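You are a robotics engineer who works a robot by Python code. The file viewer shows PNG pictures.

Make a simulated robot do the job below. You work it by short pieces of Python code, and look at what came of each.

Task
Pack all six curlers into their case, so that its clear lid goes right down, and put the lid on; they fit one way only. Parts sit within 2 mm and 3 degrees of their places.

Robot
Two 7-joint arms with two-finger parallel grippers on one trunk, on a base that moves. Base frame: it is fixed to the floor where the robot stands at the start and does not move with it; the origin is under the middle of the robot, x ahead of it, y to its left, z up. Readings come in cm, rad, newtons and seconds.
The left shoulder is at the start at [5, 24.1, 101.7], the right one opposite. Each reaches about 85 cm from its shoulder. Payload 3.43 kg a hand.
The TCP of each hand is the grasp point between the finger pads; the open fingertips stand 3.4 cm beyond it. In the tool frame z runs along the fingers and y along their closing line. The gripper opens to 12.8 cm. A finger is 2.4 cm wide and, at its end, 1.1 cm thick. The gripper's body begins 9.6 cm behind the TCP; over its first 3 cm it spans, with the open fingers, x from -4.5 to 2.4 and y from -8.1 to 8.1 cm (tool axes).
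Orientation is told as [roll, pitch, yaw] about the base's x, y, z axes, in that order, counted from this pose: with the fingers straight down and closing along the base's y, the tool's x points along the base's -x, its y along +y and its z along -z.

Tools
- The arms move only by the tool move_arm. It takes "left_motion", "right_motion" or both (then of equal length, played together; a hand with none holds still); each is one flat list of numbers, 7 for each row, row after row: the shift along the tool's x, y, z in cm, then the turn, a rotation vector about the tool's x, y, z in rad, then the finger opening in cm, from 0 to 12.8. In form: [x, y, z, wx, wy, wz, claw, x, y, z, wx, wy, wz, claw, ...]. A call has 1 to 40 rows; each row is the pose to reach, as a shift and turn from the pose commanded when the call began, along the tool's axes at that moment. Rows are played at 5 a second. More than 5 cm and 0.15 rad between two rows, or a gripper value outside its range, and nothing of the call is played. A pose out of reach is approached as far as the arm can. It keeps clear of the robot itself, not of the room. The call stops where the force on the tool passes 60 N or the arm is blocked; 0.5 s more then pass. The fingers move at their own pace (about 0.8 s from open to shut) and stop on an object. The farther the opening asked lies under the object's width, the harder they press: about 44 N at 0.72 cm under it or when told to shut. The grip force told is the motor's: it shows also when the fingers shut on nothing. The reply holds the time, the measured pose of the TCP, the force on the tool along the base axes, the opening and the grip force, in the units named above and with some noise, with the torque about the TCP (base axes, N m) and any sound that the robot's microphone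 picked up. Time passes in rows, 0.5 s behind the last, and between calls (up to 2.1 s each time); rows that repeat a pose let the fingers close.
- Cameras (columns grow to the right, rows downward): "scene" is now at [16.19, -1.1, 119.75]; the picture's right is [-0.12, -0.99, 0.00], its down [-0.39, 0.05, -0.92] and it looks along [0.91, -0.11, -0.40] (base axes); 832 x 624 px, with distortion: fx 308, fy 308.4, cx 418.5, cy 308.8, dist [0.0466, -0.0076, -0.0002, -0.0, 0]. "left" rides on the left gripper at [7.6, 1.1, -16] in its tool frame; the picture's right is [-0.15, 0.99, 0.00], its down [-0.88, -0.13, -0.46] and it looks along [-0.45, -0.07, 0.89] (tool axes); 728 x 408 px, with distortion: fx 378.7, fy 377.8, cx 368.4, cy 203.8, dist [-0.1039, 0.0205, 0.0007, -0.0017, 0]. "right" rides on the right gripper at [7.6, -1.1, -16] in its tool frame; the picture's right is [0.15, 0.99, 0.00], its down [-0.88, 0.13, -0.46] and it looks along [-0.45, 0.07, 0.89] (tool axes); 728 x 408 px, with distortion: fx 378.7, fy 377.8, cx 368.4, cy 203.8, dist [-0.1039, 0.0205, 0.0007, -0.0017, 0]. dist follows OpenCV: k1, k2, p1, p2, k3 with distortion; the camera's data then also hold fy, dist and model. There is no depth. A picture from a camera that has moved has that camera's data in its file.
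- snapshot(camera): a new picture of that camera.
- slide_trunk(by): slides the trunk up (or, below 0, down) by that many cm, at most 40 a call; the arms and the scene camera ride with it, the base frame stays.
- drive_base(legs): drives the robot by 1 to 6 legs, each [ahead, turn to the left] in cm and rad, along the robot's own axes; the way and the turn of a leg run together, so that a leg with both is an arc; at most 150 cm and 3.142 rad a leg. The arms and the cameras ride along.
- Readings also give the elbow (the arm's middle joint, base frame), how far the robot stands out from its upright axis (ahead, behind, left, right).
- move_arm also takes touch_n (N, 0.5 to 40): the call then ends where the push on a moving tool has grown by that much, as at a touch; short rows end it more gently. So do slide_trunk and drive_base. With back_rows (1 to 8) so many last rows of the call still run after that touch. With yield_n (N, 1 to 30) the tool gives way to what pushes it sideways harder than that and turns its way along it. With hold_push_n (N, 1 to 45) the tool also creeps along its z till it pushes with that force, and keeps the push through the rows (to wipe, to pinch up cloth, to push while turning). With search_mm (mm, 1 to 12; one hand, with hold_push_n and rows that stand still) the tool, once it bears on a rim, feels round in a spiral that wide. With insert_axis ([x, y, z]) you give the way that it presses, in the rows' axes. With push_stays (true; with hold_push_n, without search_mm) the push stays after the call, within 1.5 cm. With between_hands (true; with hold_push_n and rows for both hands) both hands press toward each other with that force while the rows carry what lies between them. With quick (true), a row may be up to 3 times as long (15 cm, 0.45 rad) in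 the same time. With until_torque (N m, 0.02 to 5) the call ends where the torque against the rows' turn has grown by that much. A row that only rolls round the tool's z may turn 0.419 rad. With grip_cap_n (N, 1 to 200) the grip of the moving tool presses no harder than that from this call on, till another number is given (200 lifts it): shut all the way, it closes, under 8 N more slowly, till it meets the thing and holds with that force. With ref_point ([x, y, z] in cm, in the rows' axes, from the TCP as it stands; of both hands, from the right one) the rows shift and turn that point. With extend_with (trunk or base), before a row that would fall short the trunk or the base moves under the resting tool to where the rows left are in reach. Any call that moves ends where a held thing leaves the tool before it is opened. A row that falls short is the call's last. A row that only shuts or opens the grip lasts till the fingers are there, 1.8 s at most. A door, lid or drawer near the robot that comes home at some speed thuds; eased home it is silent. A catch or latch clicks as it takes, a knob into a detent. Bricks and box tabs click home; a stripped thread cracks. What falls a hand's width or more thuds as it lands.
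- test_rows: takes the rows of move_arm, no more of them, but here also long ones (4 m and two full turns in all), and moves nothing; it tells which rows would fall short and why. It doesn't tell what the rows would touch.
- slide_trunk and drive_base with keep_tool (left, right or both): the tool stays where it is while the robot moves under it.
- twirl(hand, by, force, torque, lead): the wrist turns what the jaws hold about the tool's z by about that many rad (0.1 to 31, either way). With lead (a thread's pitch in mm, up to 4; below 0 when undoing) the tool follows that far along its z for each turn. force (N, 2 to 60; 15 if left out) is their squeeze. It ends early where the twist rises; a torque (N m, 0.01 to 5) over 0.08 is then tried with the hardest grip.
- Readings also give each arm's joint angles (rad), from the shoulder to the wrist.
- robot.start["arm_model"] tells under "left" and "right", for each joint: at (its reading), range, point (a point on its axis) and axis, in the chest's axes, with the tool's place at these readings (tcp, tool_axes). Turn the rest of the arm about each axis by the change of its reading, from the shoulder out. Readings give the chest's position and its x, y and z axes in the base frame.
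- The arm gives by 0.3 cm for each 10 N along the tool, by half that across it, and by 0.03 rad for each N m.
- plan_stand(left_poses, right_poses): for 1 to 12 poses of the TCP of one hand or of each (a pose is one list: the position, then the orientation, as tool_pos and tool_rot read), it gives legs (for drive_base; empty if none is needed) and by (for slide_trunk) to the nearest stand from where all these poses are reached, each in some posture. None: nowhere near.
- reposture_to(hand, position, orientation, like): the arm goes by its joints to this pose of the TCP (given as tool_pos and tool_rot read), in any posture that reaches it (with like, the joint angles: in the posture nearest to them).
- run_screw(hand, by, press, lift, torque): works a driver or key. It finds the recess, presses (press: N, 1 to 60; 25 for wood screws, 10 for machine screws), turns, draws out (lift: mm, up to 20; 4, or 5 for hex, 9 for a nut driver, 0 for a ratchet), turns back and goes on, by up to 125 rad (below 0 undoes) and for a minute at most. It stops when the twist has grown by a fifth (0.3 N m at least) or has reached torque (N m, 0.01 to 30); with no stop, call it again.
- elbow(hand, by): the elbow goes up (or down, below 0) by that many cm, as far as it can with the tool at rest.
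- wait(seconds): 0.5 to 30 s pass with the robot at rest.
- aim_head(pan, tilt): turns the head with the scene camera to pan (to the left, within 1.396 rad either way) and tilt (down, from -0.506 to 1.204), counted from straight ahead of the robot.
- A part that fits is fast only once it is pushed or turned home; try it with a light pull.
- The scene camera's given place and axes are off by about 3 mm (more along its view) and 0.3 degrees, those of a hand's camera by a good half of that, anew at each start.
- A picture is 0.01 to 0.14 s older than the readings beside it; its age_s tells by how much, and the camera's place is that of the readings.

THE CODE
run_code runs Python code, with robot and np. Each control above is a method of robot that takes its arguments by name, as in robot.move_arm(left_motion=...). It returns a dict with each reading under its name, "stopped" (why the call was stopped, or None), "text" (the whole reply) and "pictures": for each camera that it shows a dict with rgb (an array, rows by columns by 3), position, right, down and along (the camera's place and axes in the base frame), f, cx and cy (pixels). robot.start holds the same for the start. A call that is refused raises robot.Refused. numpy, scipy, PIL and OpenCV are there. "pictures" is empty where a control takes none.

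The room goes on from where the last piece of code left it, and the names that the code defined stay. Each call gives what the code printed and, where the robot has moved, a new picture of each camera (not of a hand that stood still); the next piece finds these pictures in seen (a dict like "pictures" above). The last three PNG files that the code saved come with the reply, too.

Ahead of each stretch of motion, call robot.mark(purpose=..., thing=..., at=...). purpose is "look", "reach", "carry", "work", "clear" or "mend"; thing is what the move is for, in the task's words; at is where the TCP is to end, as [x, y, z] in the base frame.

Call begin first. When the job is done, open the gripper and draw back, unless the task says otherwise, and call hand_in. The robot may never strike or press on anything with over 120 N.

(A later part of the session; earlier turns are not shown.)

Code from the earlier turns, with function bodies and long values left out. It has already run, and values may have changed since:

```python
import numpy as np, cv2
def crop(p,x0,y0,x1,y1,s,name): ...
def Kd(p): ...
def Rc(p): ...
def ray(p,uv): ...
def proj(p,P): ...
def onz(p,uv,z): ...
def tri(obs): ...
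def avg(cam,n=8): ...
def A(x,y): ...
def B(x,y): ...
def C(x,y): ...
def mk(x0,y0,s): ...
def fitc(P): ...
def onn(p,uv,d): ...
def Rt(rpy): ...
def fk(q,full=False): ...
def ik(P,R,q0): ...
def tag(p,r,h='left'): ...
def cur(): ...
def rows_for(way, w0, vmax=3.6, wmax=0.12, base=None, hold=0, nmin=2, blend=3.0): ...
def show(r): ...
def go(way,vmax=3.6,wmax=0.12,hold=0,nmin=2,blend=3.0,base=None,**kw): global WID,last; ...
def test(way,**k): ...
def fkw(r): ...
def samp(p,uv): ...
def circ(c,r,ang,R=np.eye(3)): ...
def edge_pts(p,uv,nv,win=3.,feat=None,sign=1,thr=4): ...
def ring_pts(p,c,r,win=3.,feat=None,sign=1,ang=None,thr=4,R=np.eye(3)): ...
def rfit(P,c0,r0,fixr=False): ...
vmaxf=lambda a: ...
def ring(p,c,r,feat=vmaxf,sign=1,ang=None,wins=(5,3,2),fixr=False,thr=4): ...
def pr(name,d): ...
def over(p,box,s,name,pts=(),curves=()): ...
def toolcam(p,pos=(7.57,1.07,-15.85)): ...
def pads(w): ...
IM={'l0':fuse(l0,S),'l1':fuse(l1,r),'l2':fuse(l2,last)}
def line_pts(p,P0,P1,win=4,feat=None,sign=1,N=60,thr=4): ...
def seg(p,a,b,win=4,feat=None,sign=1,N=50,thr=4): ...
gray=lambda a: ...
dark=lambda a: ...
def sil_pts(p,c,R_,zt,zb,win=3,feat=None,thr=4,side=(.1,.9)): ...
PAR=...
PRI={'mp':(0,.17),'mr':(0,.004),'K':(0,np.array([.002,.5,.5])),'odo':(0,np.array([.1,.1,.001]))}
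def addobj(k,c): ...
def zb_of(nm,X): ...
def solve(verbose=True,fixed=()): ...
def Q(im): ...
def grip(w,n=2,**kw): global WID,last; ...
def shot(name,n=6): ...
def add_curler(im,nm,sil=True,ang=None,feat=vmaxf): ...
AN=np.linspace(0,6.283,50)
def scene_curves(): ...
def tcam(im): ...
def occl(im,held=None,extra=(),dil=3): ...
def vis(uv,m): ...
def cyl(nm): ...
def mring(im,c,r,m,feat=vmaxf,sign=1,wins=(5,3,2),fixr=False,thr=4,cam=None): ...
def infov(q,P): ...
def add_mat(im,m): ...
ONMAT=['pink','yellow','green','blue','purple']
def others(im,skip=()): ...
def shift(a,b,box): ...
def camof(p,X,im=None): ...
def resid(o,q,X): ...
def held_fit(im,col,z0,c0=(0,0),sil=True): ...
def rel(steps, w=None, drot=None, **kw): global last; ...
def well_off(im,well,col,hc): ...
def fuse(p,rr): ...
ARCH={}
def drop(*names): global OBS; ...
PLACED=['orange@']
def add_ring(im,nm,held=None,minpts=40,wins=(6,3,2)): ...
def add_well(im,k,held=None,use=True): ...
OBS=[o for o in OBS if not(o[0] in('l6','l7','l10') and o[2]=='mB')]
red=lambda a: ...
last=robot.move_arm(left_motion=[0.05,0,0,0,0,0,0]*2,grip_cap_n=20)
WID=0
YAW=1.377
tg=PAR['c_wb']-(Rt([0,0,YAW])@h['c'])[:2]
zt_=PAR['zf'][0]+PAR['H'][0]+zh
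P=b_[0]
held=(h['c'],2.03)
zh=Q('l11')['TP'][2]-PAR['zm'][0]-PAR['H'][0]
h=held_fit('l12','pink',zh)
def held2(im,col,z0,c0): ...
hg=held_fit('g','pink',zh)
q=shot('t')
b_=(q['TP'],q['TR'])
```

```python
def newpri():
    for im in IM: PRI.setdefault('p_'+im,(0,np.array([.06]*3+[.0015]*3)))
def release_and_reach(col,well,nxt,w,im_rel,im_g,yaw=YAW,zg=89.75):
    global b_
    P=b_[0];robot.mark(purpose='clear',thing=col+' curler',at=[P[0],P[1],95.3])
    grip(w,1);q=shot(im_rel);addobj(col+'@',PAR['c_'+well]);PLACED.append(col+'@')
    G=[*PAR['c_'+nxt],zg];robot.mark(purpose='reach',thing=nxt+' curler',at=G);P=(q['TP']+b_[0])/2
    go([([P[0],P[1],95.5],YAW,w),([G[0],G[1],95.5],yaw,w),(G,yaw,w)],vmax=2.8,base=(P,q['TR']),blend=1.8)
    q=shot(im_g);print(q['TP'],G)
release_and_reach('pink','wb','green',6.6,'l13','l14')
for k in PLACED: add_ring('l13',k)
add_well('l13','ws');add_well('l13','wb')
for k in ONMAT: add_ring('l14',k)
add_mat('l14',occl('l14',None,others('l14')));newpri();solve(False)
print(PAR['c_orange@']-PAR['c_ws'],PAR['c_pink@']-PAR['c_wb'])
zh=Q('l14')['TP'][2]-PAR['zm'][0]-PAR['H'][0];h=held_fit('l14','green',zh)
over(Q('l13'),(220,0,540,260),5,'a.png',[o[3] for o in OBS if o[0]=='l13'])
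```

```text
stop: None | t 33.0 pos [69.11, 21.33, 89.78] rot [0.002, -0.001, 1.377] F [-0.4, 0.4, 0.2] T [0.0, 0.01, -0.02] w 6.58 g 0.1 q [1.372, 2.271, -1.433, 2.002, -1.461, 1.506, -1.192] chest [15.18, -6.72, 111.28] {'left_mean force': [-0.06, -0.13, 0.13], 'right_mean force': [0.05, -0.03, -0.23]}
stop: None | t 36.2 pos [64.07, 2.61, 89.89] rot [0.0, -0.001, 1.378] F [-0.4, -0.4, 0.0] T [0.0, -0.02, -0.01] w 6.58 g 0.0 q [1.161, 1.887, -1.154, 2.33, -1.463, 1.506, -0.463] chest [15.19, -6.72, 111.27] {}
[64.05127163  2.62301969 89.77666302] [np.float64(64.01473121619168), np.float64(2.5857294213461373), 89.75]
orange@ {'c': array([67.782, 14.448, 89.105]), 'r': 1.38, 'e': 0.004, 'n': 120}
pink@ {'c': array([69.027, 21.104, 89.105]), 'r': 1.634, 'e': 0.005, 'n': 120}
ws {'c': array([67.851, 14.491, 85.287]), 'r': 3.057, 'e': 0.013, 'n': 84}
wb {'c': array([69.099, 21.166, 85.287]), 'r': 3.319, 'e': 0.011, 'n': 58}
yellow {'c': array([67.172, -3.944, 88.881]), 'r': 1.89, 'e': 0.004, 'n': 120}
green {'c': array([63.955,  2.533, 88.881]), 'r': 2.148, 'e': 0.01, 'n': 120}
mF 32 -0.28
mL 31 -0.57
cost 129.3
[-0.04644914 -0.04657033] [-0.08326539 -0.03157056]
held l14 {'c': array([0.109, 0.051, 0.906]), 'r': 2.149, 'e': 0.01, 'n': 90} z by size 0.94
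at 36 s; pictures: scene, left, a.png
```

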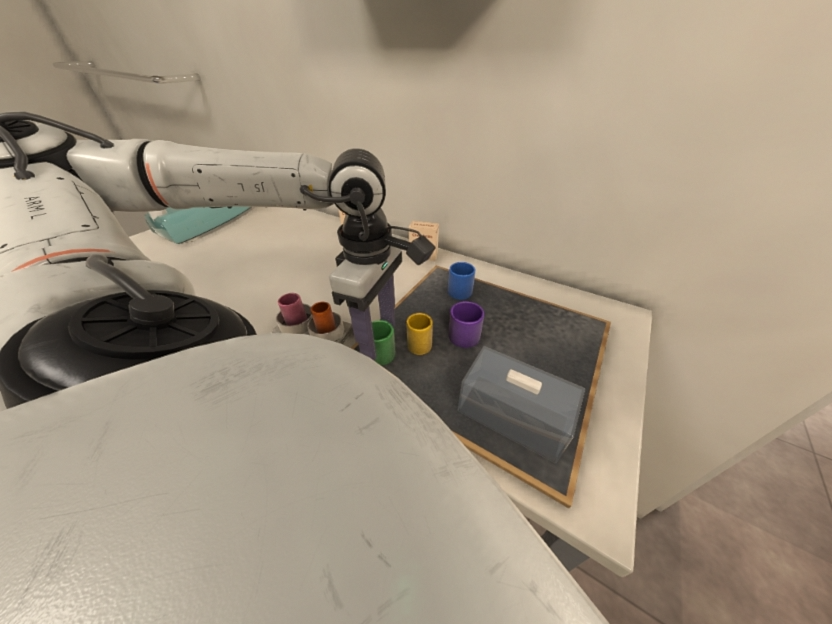

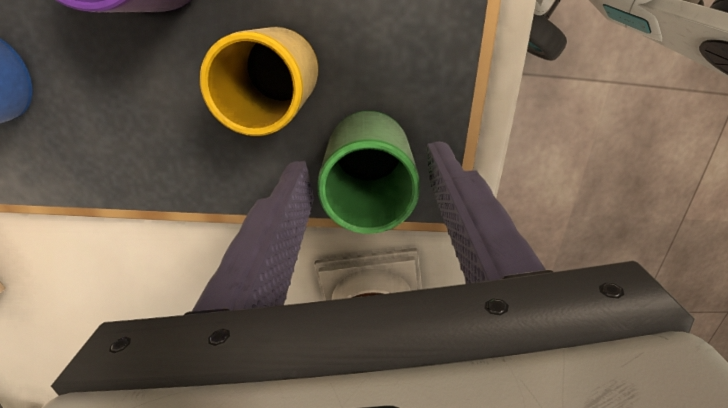

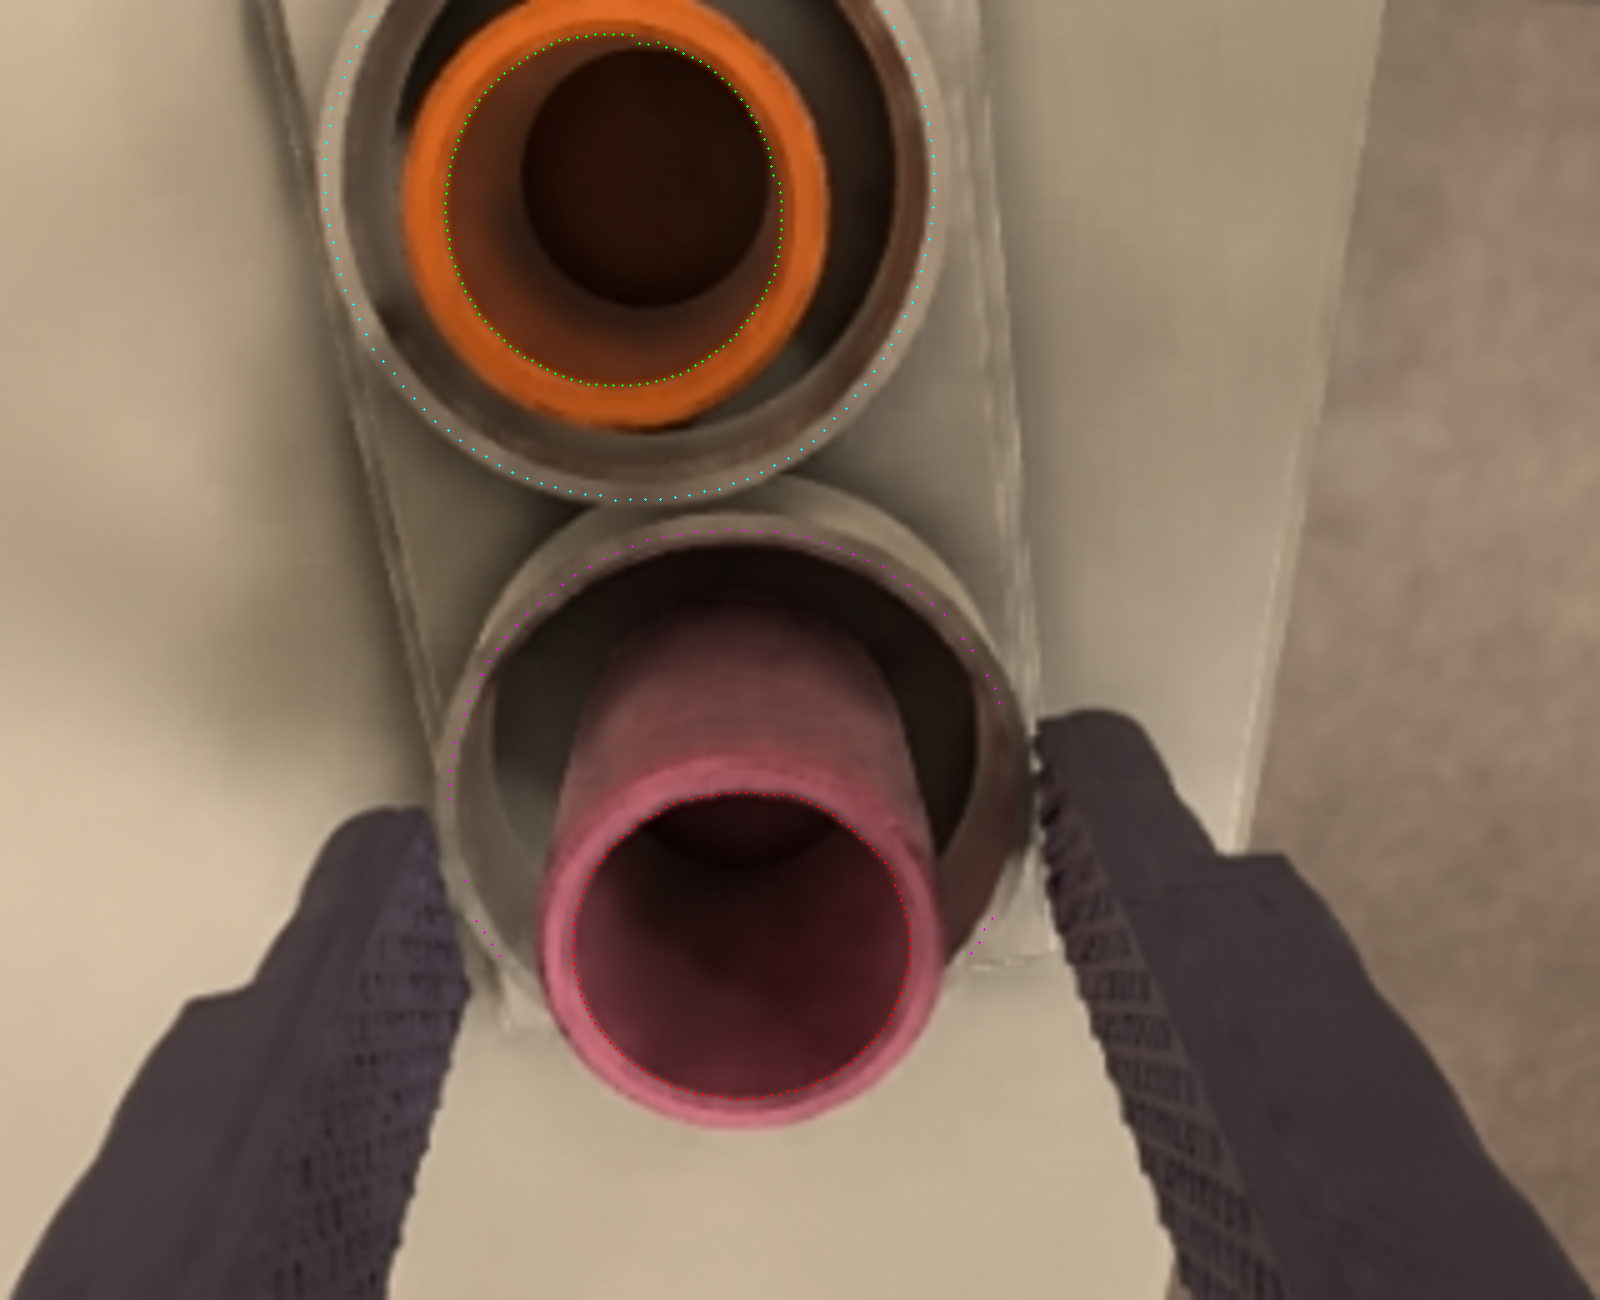

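```python
def pick_and_carry(col,im_g,inner,well,im_h,D,via=None):
    global last,WID,zh,hg,held
    zh=Q(im_g)['TP'][2]-PAR['zm'][0]-PAR['H'][0];h=held_fit(im_g,col,zh);dy=h['c'][1]-.045;dy=0 if abs(dy)<.06 else dy
    last=robot.move_arm(left_motion=[0,float(dy),0,0,0,0,0]*2,grip_cap_n=20);WID=0;show(last)
    q=shot('g'+col,3);hg=held_fit('g'+col,col,zh);held2('g'+col,col,zh,hg['c'])
    b=(Q(im_g)['TP']+q['TR']@[0,dy,0],q['TR'])
    assert D-.3<last['left_width']<D+.1
    ONMAT.remove(col)
    tg=(PAR['c_'+well]+PAR['c_'+inner])/2-(Rt([0,0,YAW])@hg['c'])[:2];z_=PAR['zf'][0]+PAR['H'][0]+zh;print(tg,z_)
    robot.mark(purpose='carry',thing=col+' curler',at=[*tg,z_]);P=b[0];y0=last['left_tool_rot'][2]
    go([([P[0],P[1],z_+8.3],y0,0),([*tg,z_+8.5],YAW,0),([*tg,z_+6.9],YAW,0)],vmax=2.8,base=b,blend=1.6)
    q=shot(im_h);print(q['TP'])
def locate(im,col,inner,well,im_g,sol=True):
    global zh,hg,held
    held=(hg['c'],PAR['r_'+col][0]+.38)
    for k in PLACED:
        if np.linalg.norm(PAR['c_'+k]-PAR['c_'+well])>2: add_ring(im,k,held,wins=(4,3,2))
    for k in ONMAT: add_ring(im,k,held)
    add_well(im,'ws',held);add_well(im,'wb',held);add_mat(im,occl(im,held,others(im)));newpri();solve(False);print(PAR['p_'+im])
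    zh=Q(im_g)['TP'][2]-PAR['zm'][0]-PAR['H'][0];hg=held_fit('g'+col,col,zh);held2('g'+col,col,zh,hg['c']);pts=held2(im,col,zh,hg['c'])
    q=Q(im);top=q['TP']+q['TR']@hg['c'];bot=q['TP']+q['TR']@(hg['c']+[0,0,6.1])
    print('top',top,'bot',bot,'to inner',PAR['c_'+inner]-bot[:2],'to well',PAR['c_'+well]-bot[:2])
    ci=[*PAR['c_'+inner],PAR['zf'][0]+PAR['H'][0]];ri=PAR['r_'+inner[:-1]][0]
    over(q,(250,0,500,260),5,'a.png',[o[3] for o in OBS if o[0]==im]+list(pts),[circ(ci,ri,AN),circ(ci,ri+.36,AN)])
    return bot
pick_and_carry('green','l14','pink@','wb','l15',5.0)
bot=locate('l15','green','pink@','wb','l14')
```

```text
held l14 {'c': array([0.109, 0.051, 0.906]), 'r': 2.149, 'e': 0.01, 'n': 90} z by size 0.94
stop: None | t 37.9 pos [64.09, 2.62, 89.89] rot [0.0, -0.005, 1.378] F [-0.8, -1.0, 0.2] T [-0.01, -0.01, 0.04] w 4.84 g 16.9 q [1.199, 1.88, -1.183, 2.328, -1.47, 1.52, -0.461] chest [15.18, -6.72, 111.27] {'left_mean force': [-0.13, 0.14, 0.06], 'right_mean force': [-0.12, 0.06, -0.1]}
held ggreen {'c': array([0.127, 0.048, 0.906]), 'r': 2.162, 'e': 0.012, 'n': 82} z by size 0.84
ggreen near inner [0.145 0.062] far outer [0.147 0.055] bottom [0.12  0.026] 44 32 44
[69.1939104  21.23208378] 89.99481130974993
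stop: None | t 41.0 pos [69.15, 21.28, 96.79] rot [-0.002, -0.003, 1.378] F [0.1, 0.3, -1.1] T [0.02, -0.01, -0.03] w 4.84 g 16.6 q [1.318, 2.276, -1.187, 1.963, -1.349, 1.681, -1.196] chest [15.18, -6.72, 111.29] {}
[69.09527578 21.27612068 96.80819876]
orange@ {'c': array([67.816, 14.469, 89.088]), 'r': 1.387, 'e': 0.006, 'n': 120}
ws {'c': array([67.844, 14.504, 85.269]), 'r': 3.06, 'e': 0.006, 'n': 88}
wb {'c': array([69.138, 21.171, 85.269]), 'r': 3.317, 'e': 0.012, 'n': 67}
cost 134.5
[ 0.00991164 -0.02757486  0.02853266 -0.00012628 -0.00050432 -0.0004423 ]
held ggreen {'c': array([0.133, 0.056, 0.904]), 'r': 2.162, 'e': 0.012, 'n': 82} z by size 0.83
ggreen near inner [0.15 0.07] far outer [0.152 0.064] bottom [0.126 0.033] 44 32 44
l15 near inner [0.147 0.028] far outer [0.138 0.018] bottom [0.151 0.028] 44 32 44
top [69.02723107 21.13022902 95.93231727] bot [69.04399534 21.14029562 89.83234862] to inner [ 0.02570665 -0.03549934] to well [ 0.10688365 -0.00626072]
at 41 s; pictures: scene, left, a.png
```

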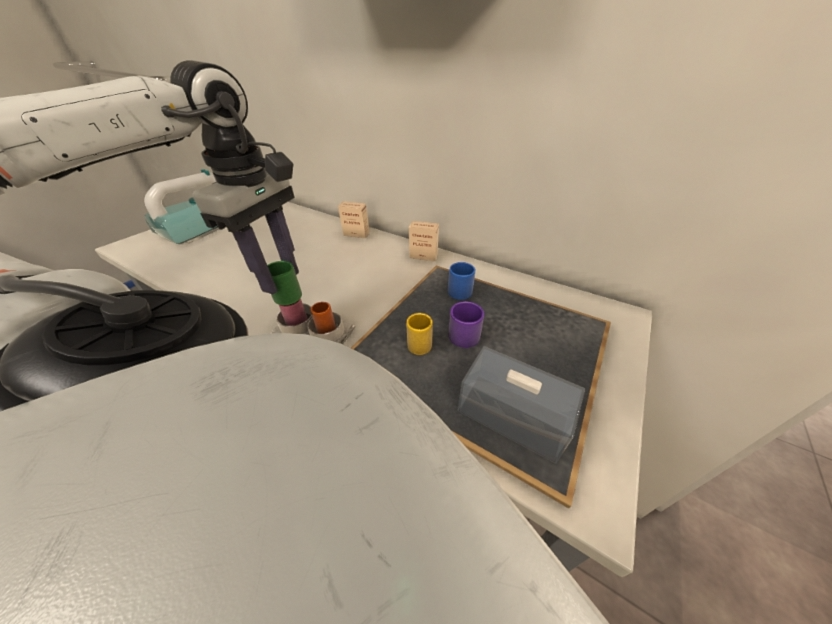

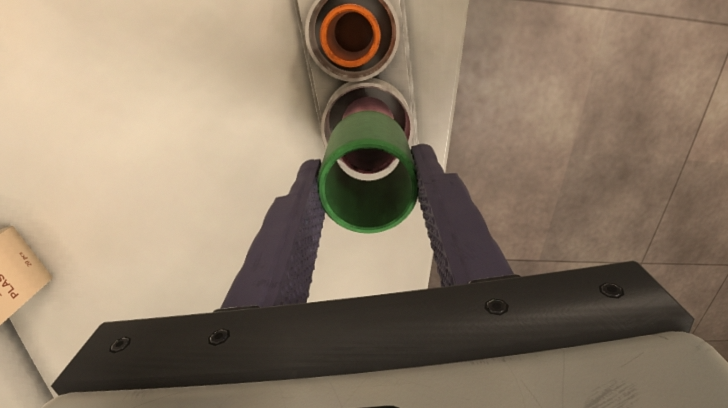

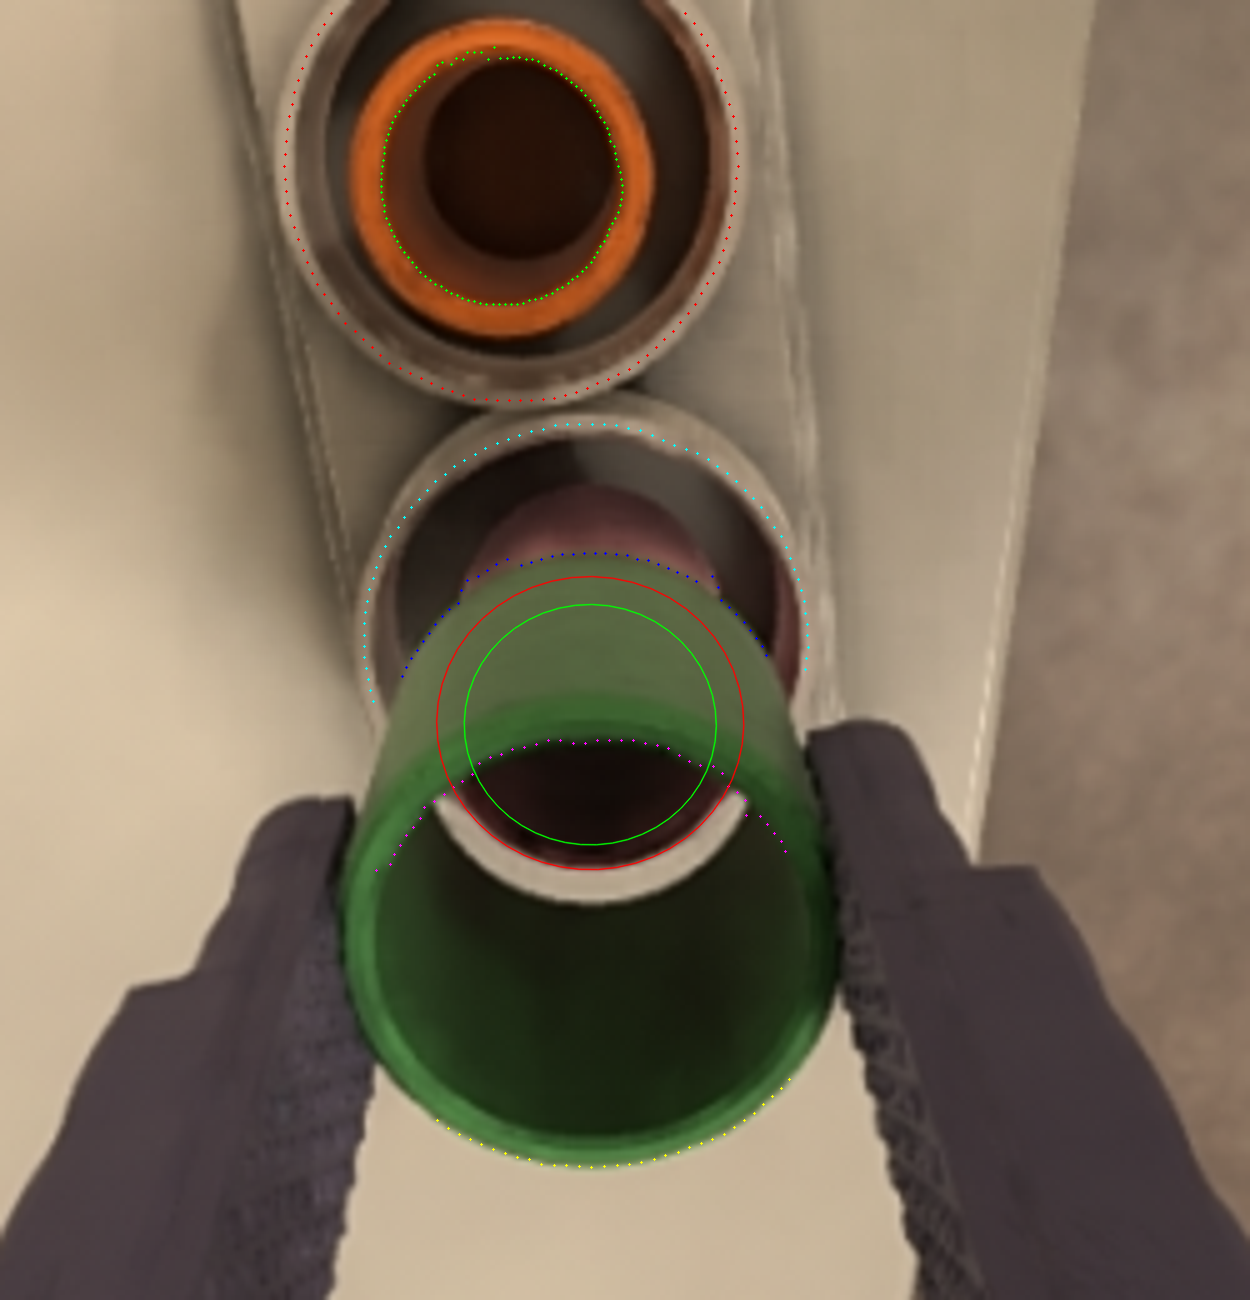

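```python
def descend(e0,e1,depth,tn=2.2):
    zs=[.3,.6,.9,1.25,1.7]+list(np.linspace(2.2,depth-.8,9))+[depth-x for x in(.45,.25,.13,.05,-.02,-.09,-.16,-.23,-.3)]
    e0,e1=np.array(e0),np.array(e1)
    rel([(*(e0+(e1-e0)*np.clip((z-1.5)/2.3,0,1)),-z) for z in zs],touch_n=tn)
descend([.02,-.01],[.08,.01],6.9)
q=shot('l16');print(q['TP']);bot=locate('l16','green','pink@','wb','l14');q=Q('l16');b_=(q['TP'],q['TR'])
```

```text
stop: stopped in row 20 (left hand): the force on the tool changed by as much as was asked; the commanded pose now lies on the row's line, as far along as the tool got | t 45.4 pos [69.07, 21.14, 89.9] rot [-0.002, -0.003, 1.378] F [-0.6, -0.3, 1.0] T [0.02, -0.01, 0.01] w 4.84 g 16.9 q [1.351, 2.274, -1.421, 2.009, -1.452, 1.492, -1.187] chest [15.18, -6.72, 111.29] {}
[69.09140445 21.17719511 89.91011587]
orange@ {'c': array([67.801, 14.466, 89.087]), 'r': 1.383, 'e': 0.004, 'n': 120}
ws {'c': array([67.829, 14.53 , 85.272]), 'r': 3.06, 'e': 0.01, 'n': 86}
wb {'c': array([69.123, 21.187, 85.272]), 'r': 3.316, 'e': 0.011, 'n': 27}
cost 139.8
[ 1.04117405e-02 -3.57558219e-02  4.28149129e-02 -1.22368688e-03
 -5.86827791e-04  5.59771061e-05]
held ggreen {'c': array([0.136, 0.063, 0.904]), 'r': 2.161, 'e': 0.012, 'n': 82} z by size 0.84
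ggreen near inner [0.153 0.077] far outer [0.155 0.07 ] bottom [0.132 0.041] 44 32 44
l16 near inner [0.159 0.048] far outer [0.142 0.025] bottom [0.169 0.046] 44 32 44
top [69.01643518 21.01980995 89.04871987] bot [69.03275364 21.01876999 82.94874178] to inner [0.02624556 0.09036248] to well [0.10715232 0.12207113]
at 45 s; pictures: scene, left, a.png
```

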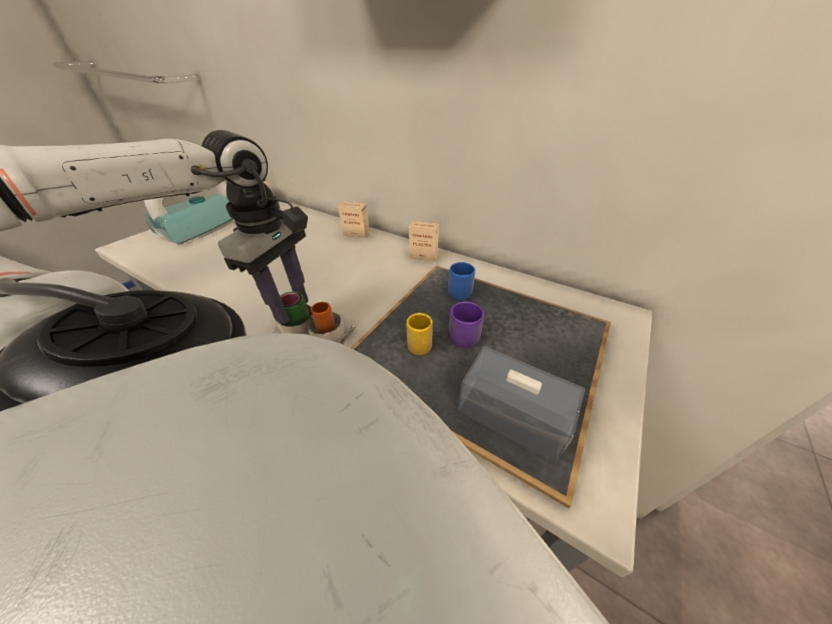

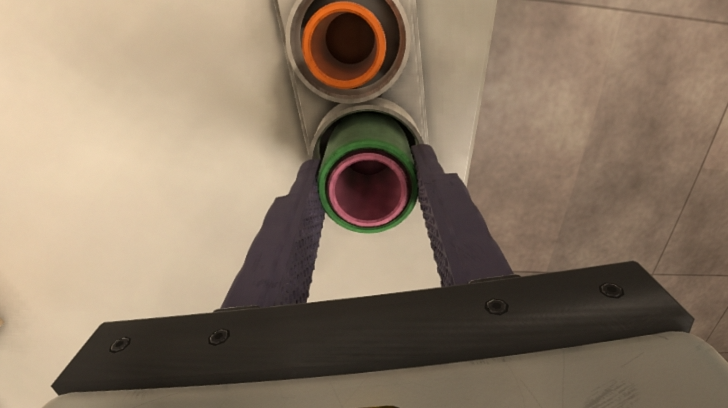

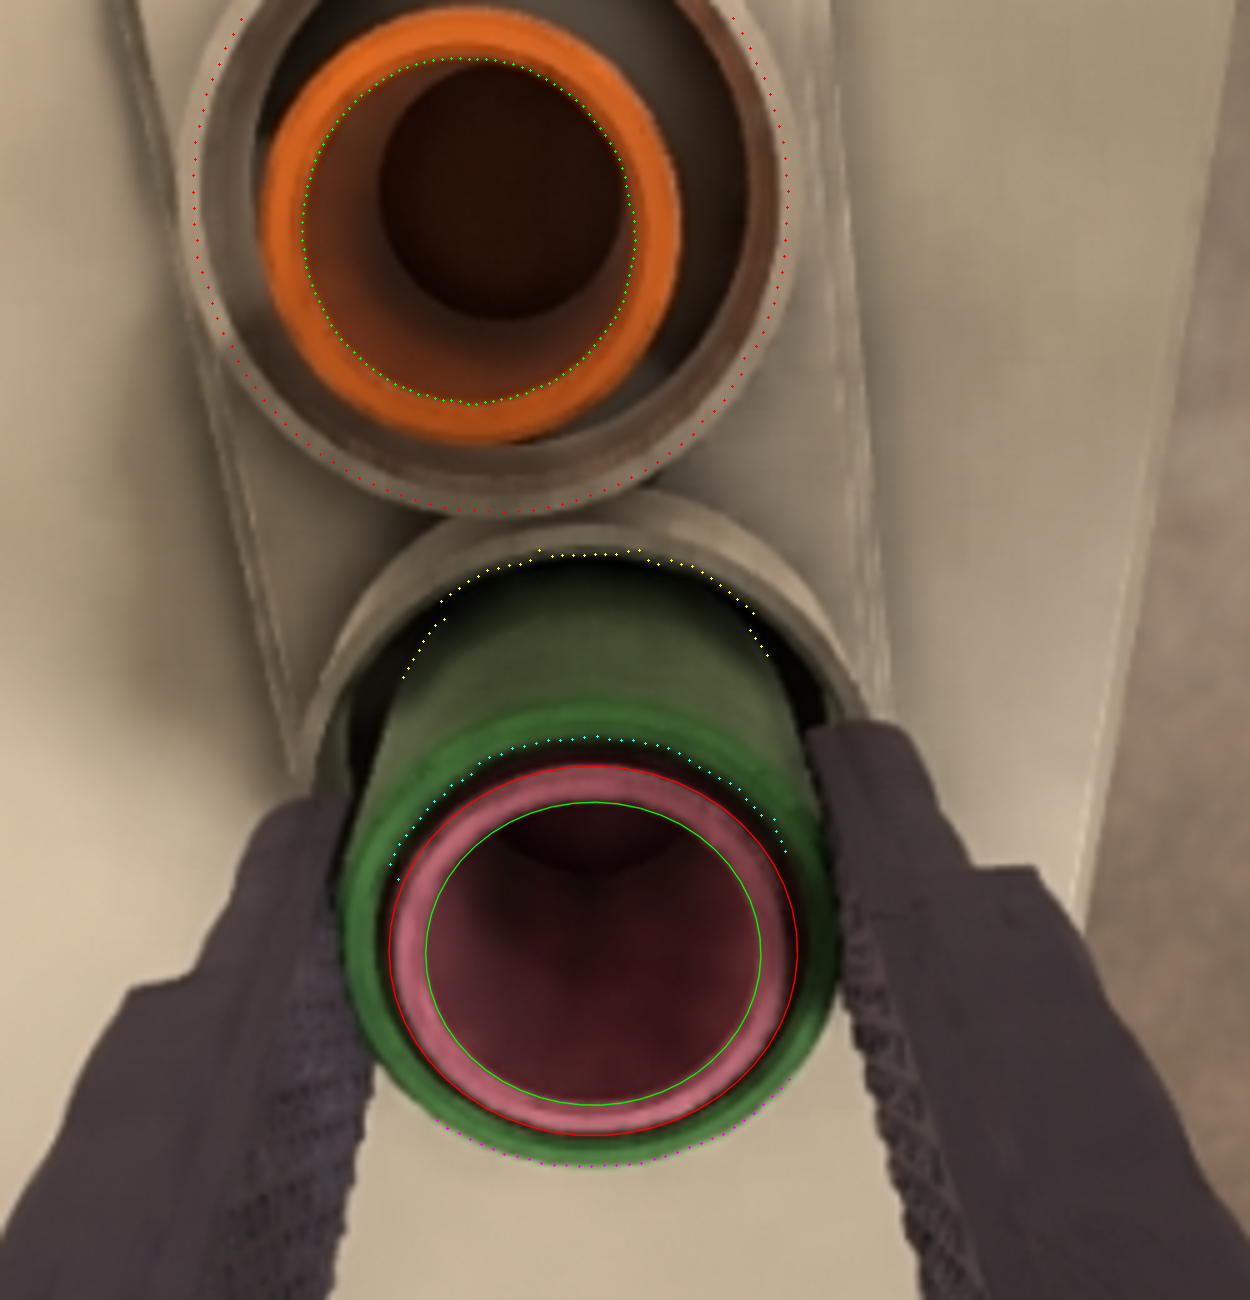

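```python
hc=np.array([.148,.037,zh])
def quick_off(im,well,hc,ref):
    # hand-to-case offset by the neighbour nest seen in the same picture
    q=Q(im);held=(hc,3.05)
    d=mring(im,[*PAR['c_'+ref],PAR['zf'][0]+PAR['H'][0]],PAR['r_'+ref[:-1]][0],occl(im),wins=(4,3,2));sh=d['c'][:2]-PAR['c_'+ref]
    mid=q['TP']+q['TR']@(hc+[0,0,5]);e=PAR['c_'+well]+sh-mid[:2];print(ref,'shift',sh,d['r'],d['e'],'need',e);return e
quick_off('l16','wb',hc,'orange@')
rel([(.09,.125,.03)]*2)
q=shot('t');e=quick_off('t','wb',hc,'orange@');quick_off('t','wb',hc,'pink@');b_=(q['TP'],q['TR']);crop(q,250,0,500,260,5,'a.png');drop('t')
assert np.linalg.norm(e)<.08
release_and_reach('green','wb','yellow',6.4,'l17','l18')
for k in PLACED: add_ring('l17',k,wins=(3,2,2))
add_well('l17','ws');add_well('l17','wb')
for k in ONMAT: add_ring('l18',k)
add_mat('l18',occl('l18',None,others('l18')));newpri();solve(False)
print(PAR['c_orange@']-PAR['c_ws'],PAR['c_pink@']-PAR['c_wb'],PAR['c_green@']-PAR['c_wb'])
zh=Q('l18')['TP'][2]-PAR['zm'][0]-PAR['H'][0];h=held_fit('l18','yellow',zh)
over(Q('l17'),(220,0,540,260),5,'a.png',[o[3] for o in OBS if o[0]=='l17'])
```

```text
orange@ shift [ 0.00480207 -0.00796597] 1.388 0.004 need [0.09166462 0.13065959]
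stop: None | t 46.0 pos [69.26, 21.29, 89.97] rot [-0.001, 0.0, 1.38] F [-0.3, 0.0, 0.1] T [-0.01, 0.0, 0.03] w 4.84 g 17.0 q [1.351, 2.274, -1.421, 2.0, -1.45, 1.492, -1.196] chest [15.19, -6.72, 111.3] {}
orange@ shift [-0.00319793 -0.01696597] 1.384 0.004 need [-0.02885915 -0.06420485]
pink@ shift [ 0.0060008  -0.04613247] 1.639 0.006 need [-0.01966042 -0.09337135]
stop: None | t 46.8 pos [69.27, 21.24, 89.96] rot [-0.001, 0.0, 1.38] F [0.2, 0.8, -0.1] T [0.0, 0.04, -0.01] w 6.48 g 0.2 q [1.349, 2.272, -1.421, 2.002, -1.45, 1.492, -1.194] chest [15.19, -6.72, 111.3] {'left_mean force': [-0.15, -0.01, -0.18], 'right_mean force': [-0.35, -0.01, 0.17]}
stop: None | t 50.5 pos [67.51, -3.91, 89.99] rot [-0.001, 0.0, 1.38] F [0.7, -0.2, 0.4] T [-0.01, 0.0, 0.03] w 6.48 g 0.0 q [1.087, 1.585, -1.016, 2.159, -1.527, 1.628, -0.353] chest [15.18, -6.71, 111.31] {}
[67.35142097 -3.96381679 89.92955465] [np.float64(67.2162358887508), np.float64(-3.913014111472276), 89.75]
orange@ {'c': array([67.792, 14.414, 89.085]), 'r': 1.385, 'e': 0.004, 'n': 120}
pink@ {'c': array([69.05 , 21.056, 89.085]), 'r': 1.637, 'e': 0.006, 'n': 120}
green@ {'c': array([69.129, 21.071, 89.085]), 'r': 2.165, 'e': 0.011, 'n': 120}
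ws {'c': array([67.846, 14.462, 85.265]), 'r': 3.059, 'e': 0.01, 'n': 83}
wb {'c': array([69.086, 21.13 , 85.265]), 'r': 3.317, 'e': 0.009, 'n': 53}
yellow {'c': array([67.187, -3.931, 88.863]), 'r': 1.902, 'e': 0.007, 'n': 120}
blue {'c': array([ 84.809, -10.322,  88.863]), 'r': 2.401, 'e': 0.007, 'n': 77}
purple {'c': array([ 71.04 , -12.019,  88.863]), 'r': 2.648, 'e': 0.004, 'n': 98}
mF 38 -0.51
mL 32 -0.12
cost 169.2
[-0.04353885 -0.05090336] [-0.06838466 -0.04769805] [ 0.01641418 -0.04190127]
held l18 {'c': array([0.017, 0.168, 1.023]), 'r': 1.898, 'e': 0.006, 'n': 90} z by size 1.05
at 50 s; pictures: scene, left, a.png
```

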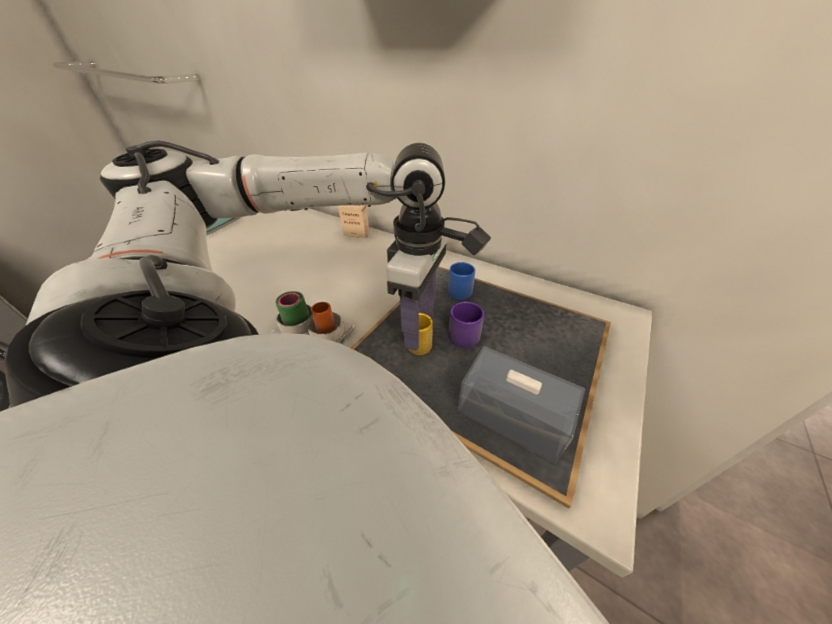

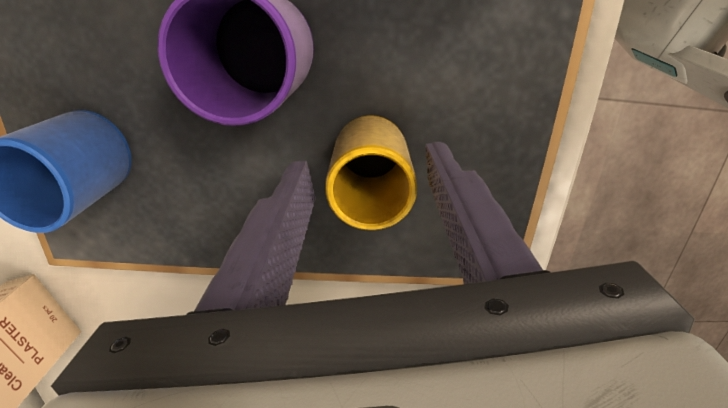

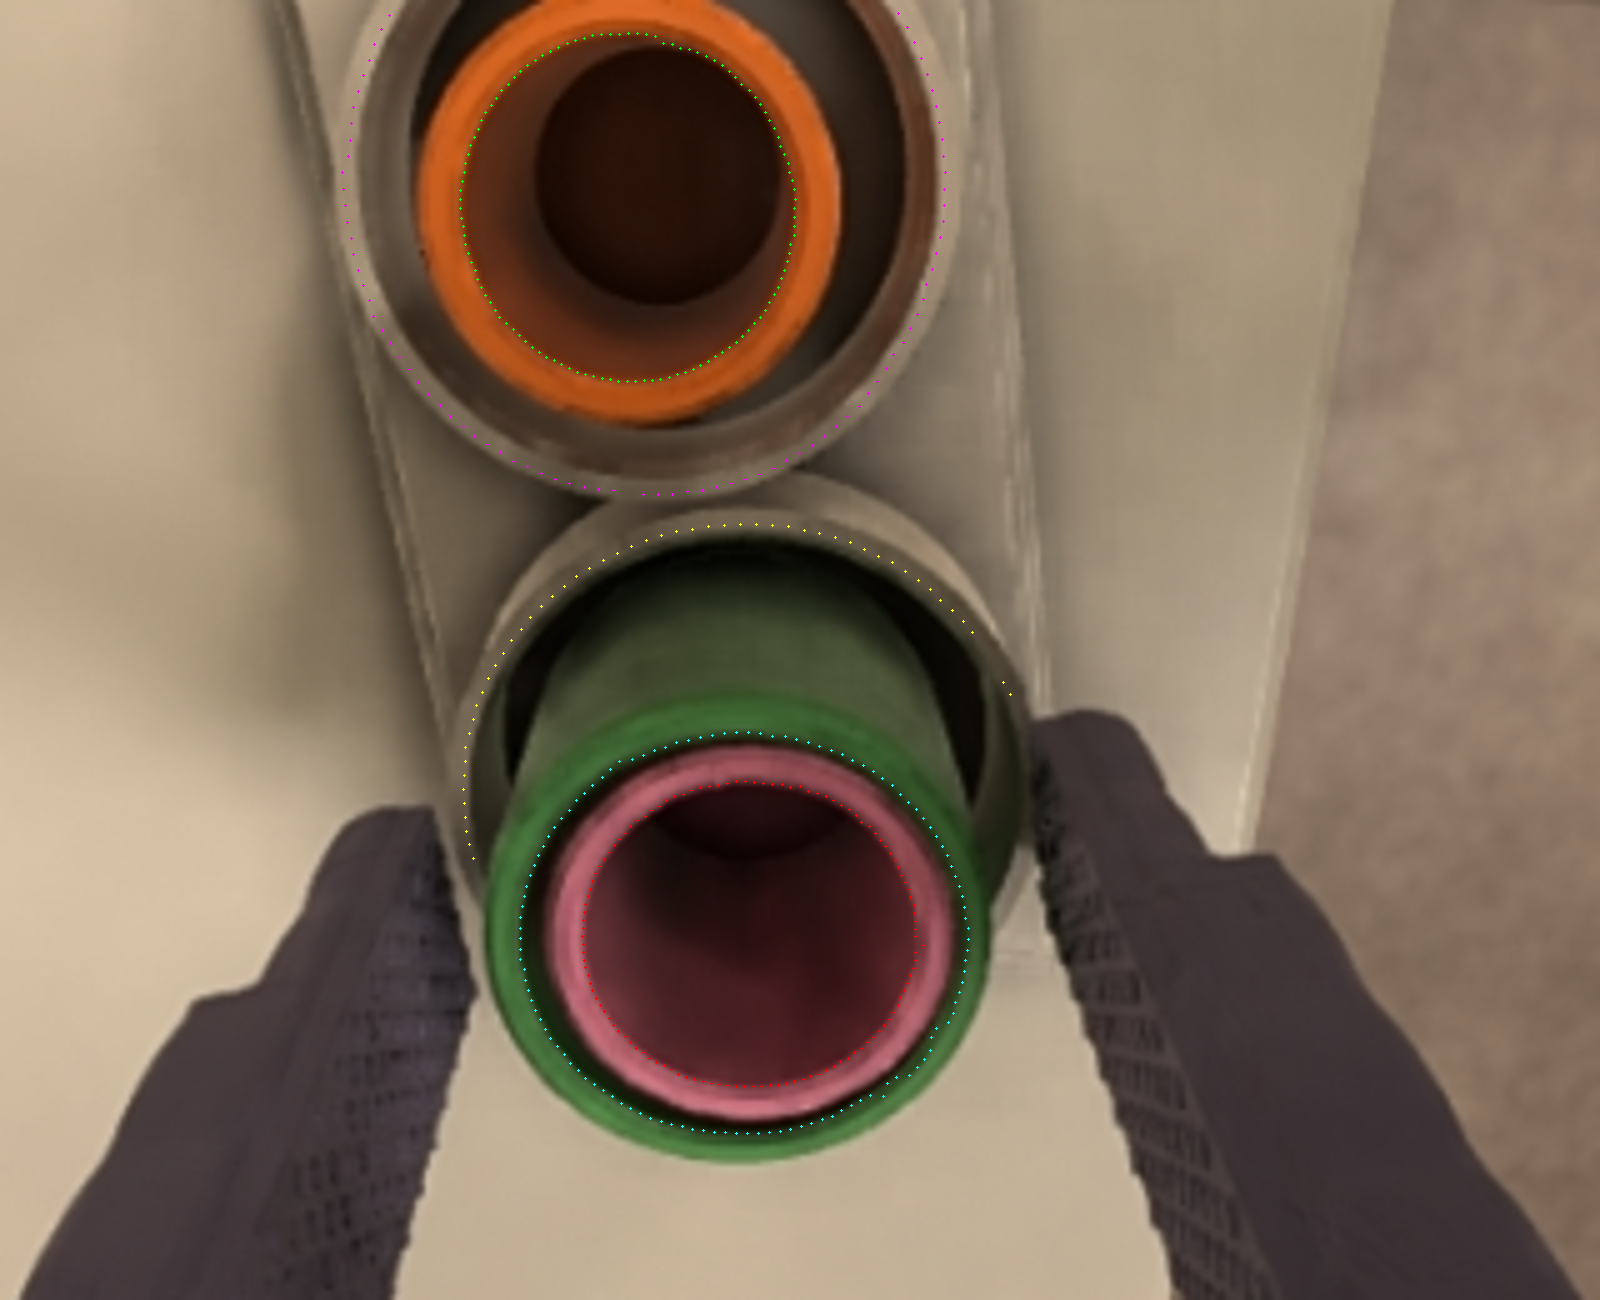

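```python
drop('ggreen')
pick_and_carry('yellow','l18','orange@','ws','l19',4.5)
bot=locate('l19','yellow','orange@','ws','l18')
```

```text
held l18 {'c': array([0.017, 0.168, 1.023]), 'r': 1.898, 'e': 0.006, 'n': 90} z by size 1.05
stop: None | t 51.8 pos [67.24, -3.97, 89.96] rot [-0.001, 0.0, 1.38] F [0.3, 0.7, -0.2] T [-0.02, -0.01, -0.03] w 4.35 g 13.0 q [1.089, 1.587, -1.014, 2.162, -1.525, 1.628, -0.349] chest [15.19, -6.72, 111.31] {}
held gyellow {'c': array([0.005, 0.033, 1.023]), 'r': 1.896, 'e': 0.012, 'n': 90} z by size 1.07
gyellow near inner [0.02 0.06] far outer [-0.     0.034] bottom [0.014 0.042] 44 32 44
[67.85499683 14.45203546] 90.12317300710073
stop: None | t 54.8 pos [67.99, 14.56, 96.91] rot [-0.001, -0.002, 1.378] F [0.0, 0.0, 0.1] T [0.04, -0.01, -0.02] w 4.34 g 17.8 q [1.288, 2.175, -1.11, 2.1, -1.319, 1.681, -0.953] chest [15.32, -6.73, 111.42] {}
[67.88222706 14.54386085 96.8430067 ]
pink@ {'c': array([69.054, 21.045, 89.1  ]), 'r': 1.656, 'e': 0.009, 'n': 71}
green@ {'c': array([69.119, 21.082, 89.1  ]), 'r': 2.188, 'e': 0.01, 'n': 73}
ws {'c': array([67.823, 14.449, 85.273]), 'r': 3.059, 'e': 0.009, 'n': 71}
wb none
mL 49 -0.17
cost 177.5
[ 0.02042112  0.02627291 -0.02912812 -0.00022114  0.00015402 -0.00054375]
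held gyellow {'c': array([0.003, 0.031, 1.029]), 'r': 1.897, 'e': 0.012, 'n': 90} z by size 1.07
gyellow near inner [0.018 0.057] far outer [-0.002  0.031] bottom [0.012 0.039] 44 32 44
l19 near inner [0.032 0.004] far outer [-0.005  0.039] bottom [0.016 0.038] 44 32 44
top [67.87298446 14.57424429 95.78484303] bot [67.88090166 14.58078381 89.68485167] to inner [-0.08136312 -0.15612014] to well [-0.03704577 -0.10436112]
at 55 s; pictures: scene, left, a.png
```

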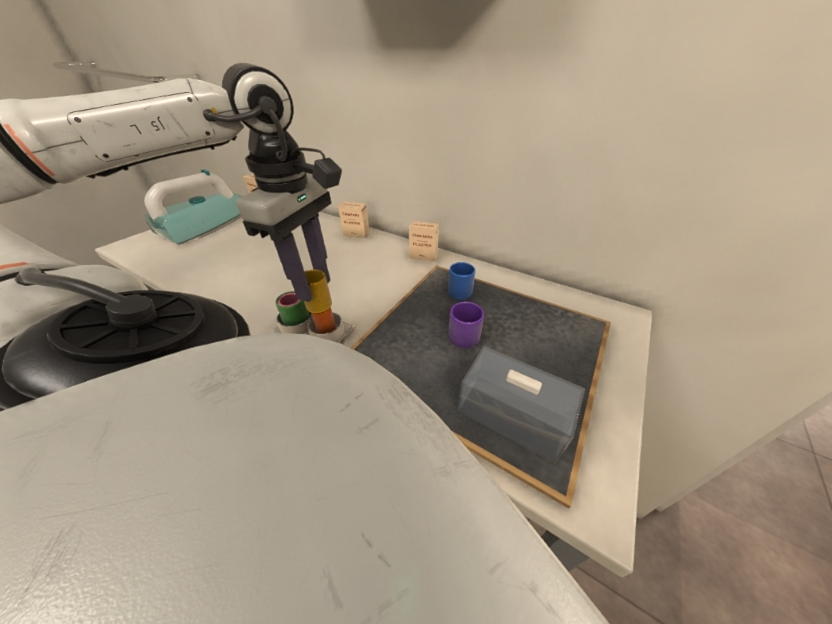

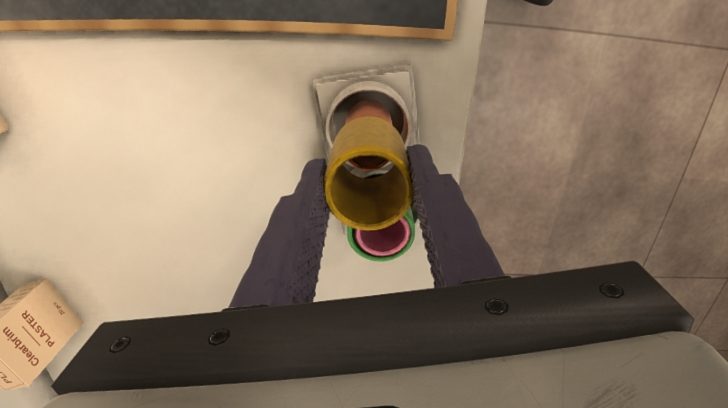

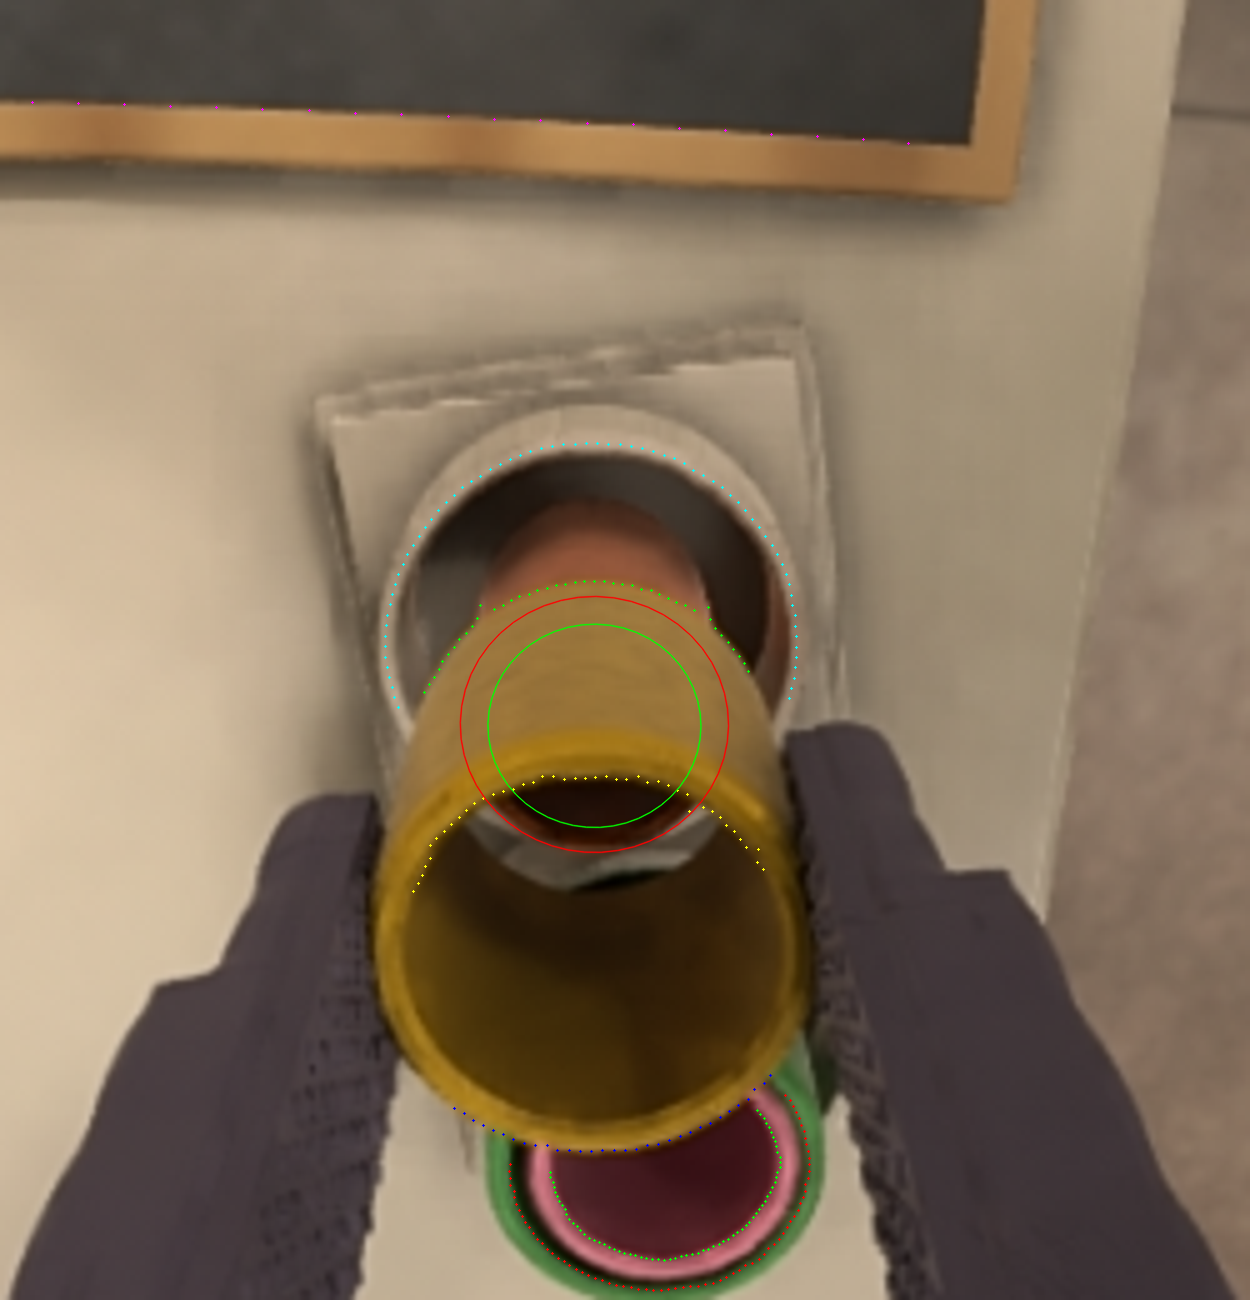

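```python
def descend(e0,e1,depth,tn=2.2):
    zs=[.15,.4,.7,1.1,1.6]+list(np.linspace(2.1,depth-.8,9))+[depth-x for x in(.45,.25,.13,.05,-.02,-.09,-.16,-.23,-.3)]
    e0,e1=np.array(e0),np.array(e1)
    rel([(*(e0+(e1-e0)*np.clip((z-1.2)/2.3,0,1)),-z) for z in zs],touch_n=tn)
descend([-.06,-.12],[-.01,-.05],6.76)
q=shot('l20');print(q['TP']);add_ring('l20','orange@',wins=(4,3,2));bot=locate('l20','yellow','orange@','ws','l18');q=Q('l20');b_=(q['TP'],q['TR'])
```

```text
stop: stopped in row 23 (left hand): the force on the tool changed by as much as was asked; the commanded pose now lies on the row's line, as far along as the tool got | t 60.0 pos [67.91, 14.35, 90.17] rot [-0.001, 0.0, 1.38] F [0.5, 0.4, -0.2] T [-0.02, 0.0, 0.0] w 4.34 g 17.6 q [1.255, 2.182, -1.328, 2.149, -1.431, 1.457, -0.948] chest [15.32, -6.73, 111.42] {}
[67.88124654 14.4084215  90.11909232]
orange@ {'c': array([67.816, 14.422, 89.103]), 'r': 1.398, 'e': 0.01, 'n': 119}
pink@ {'c': array([69.088, 21.126, 89.103]), 'r': 1.661, 'e': 0.007, 'n': 37}
green@ {'c': array([69.177, 21.175, 89.103]), 'r': 2.211, 'e': 0.006, 'n': 41}
ws {'c': array([67.849, 14.489, 85.273]), 'r': 3.059, 'e': 0.005, 'n': 30}
wb {'c': array([69.101, 21.139, 85.273]), 'r': 3.313, 'e': 0.003, 'n': 19}
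mL 49 0.1
cost 185.5
[-0.00839432  0.00112979 -0.01831248 -0.00064011 -0.00042322 -0.00030155]
held gyellow {'c': array([0.002, 0.032, 1.03 ]), 'r': 1.897, 'e': 0.012, 'n': 90} z by size 1.07
gyellow near inner [0.017 0.059] far outer [-0.003  0.032] bottom [0.011 0.041] 44 32 44
l20 near inner [0.043 0.007] far outer [-0.003  0.037] bottom [0.122 0.067] 44 32 44
top [67.84364662 14.41316907 89.07070124] bot [67.85897231 14.41005167 82.97072129] to inner [-0.05942636  0.01388415] to well [-0.01700007  0.06780818]
at 60 s; pictures: scene, left, a.png
```

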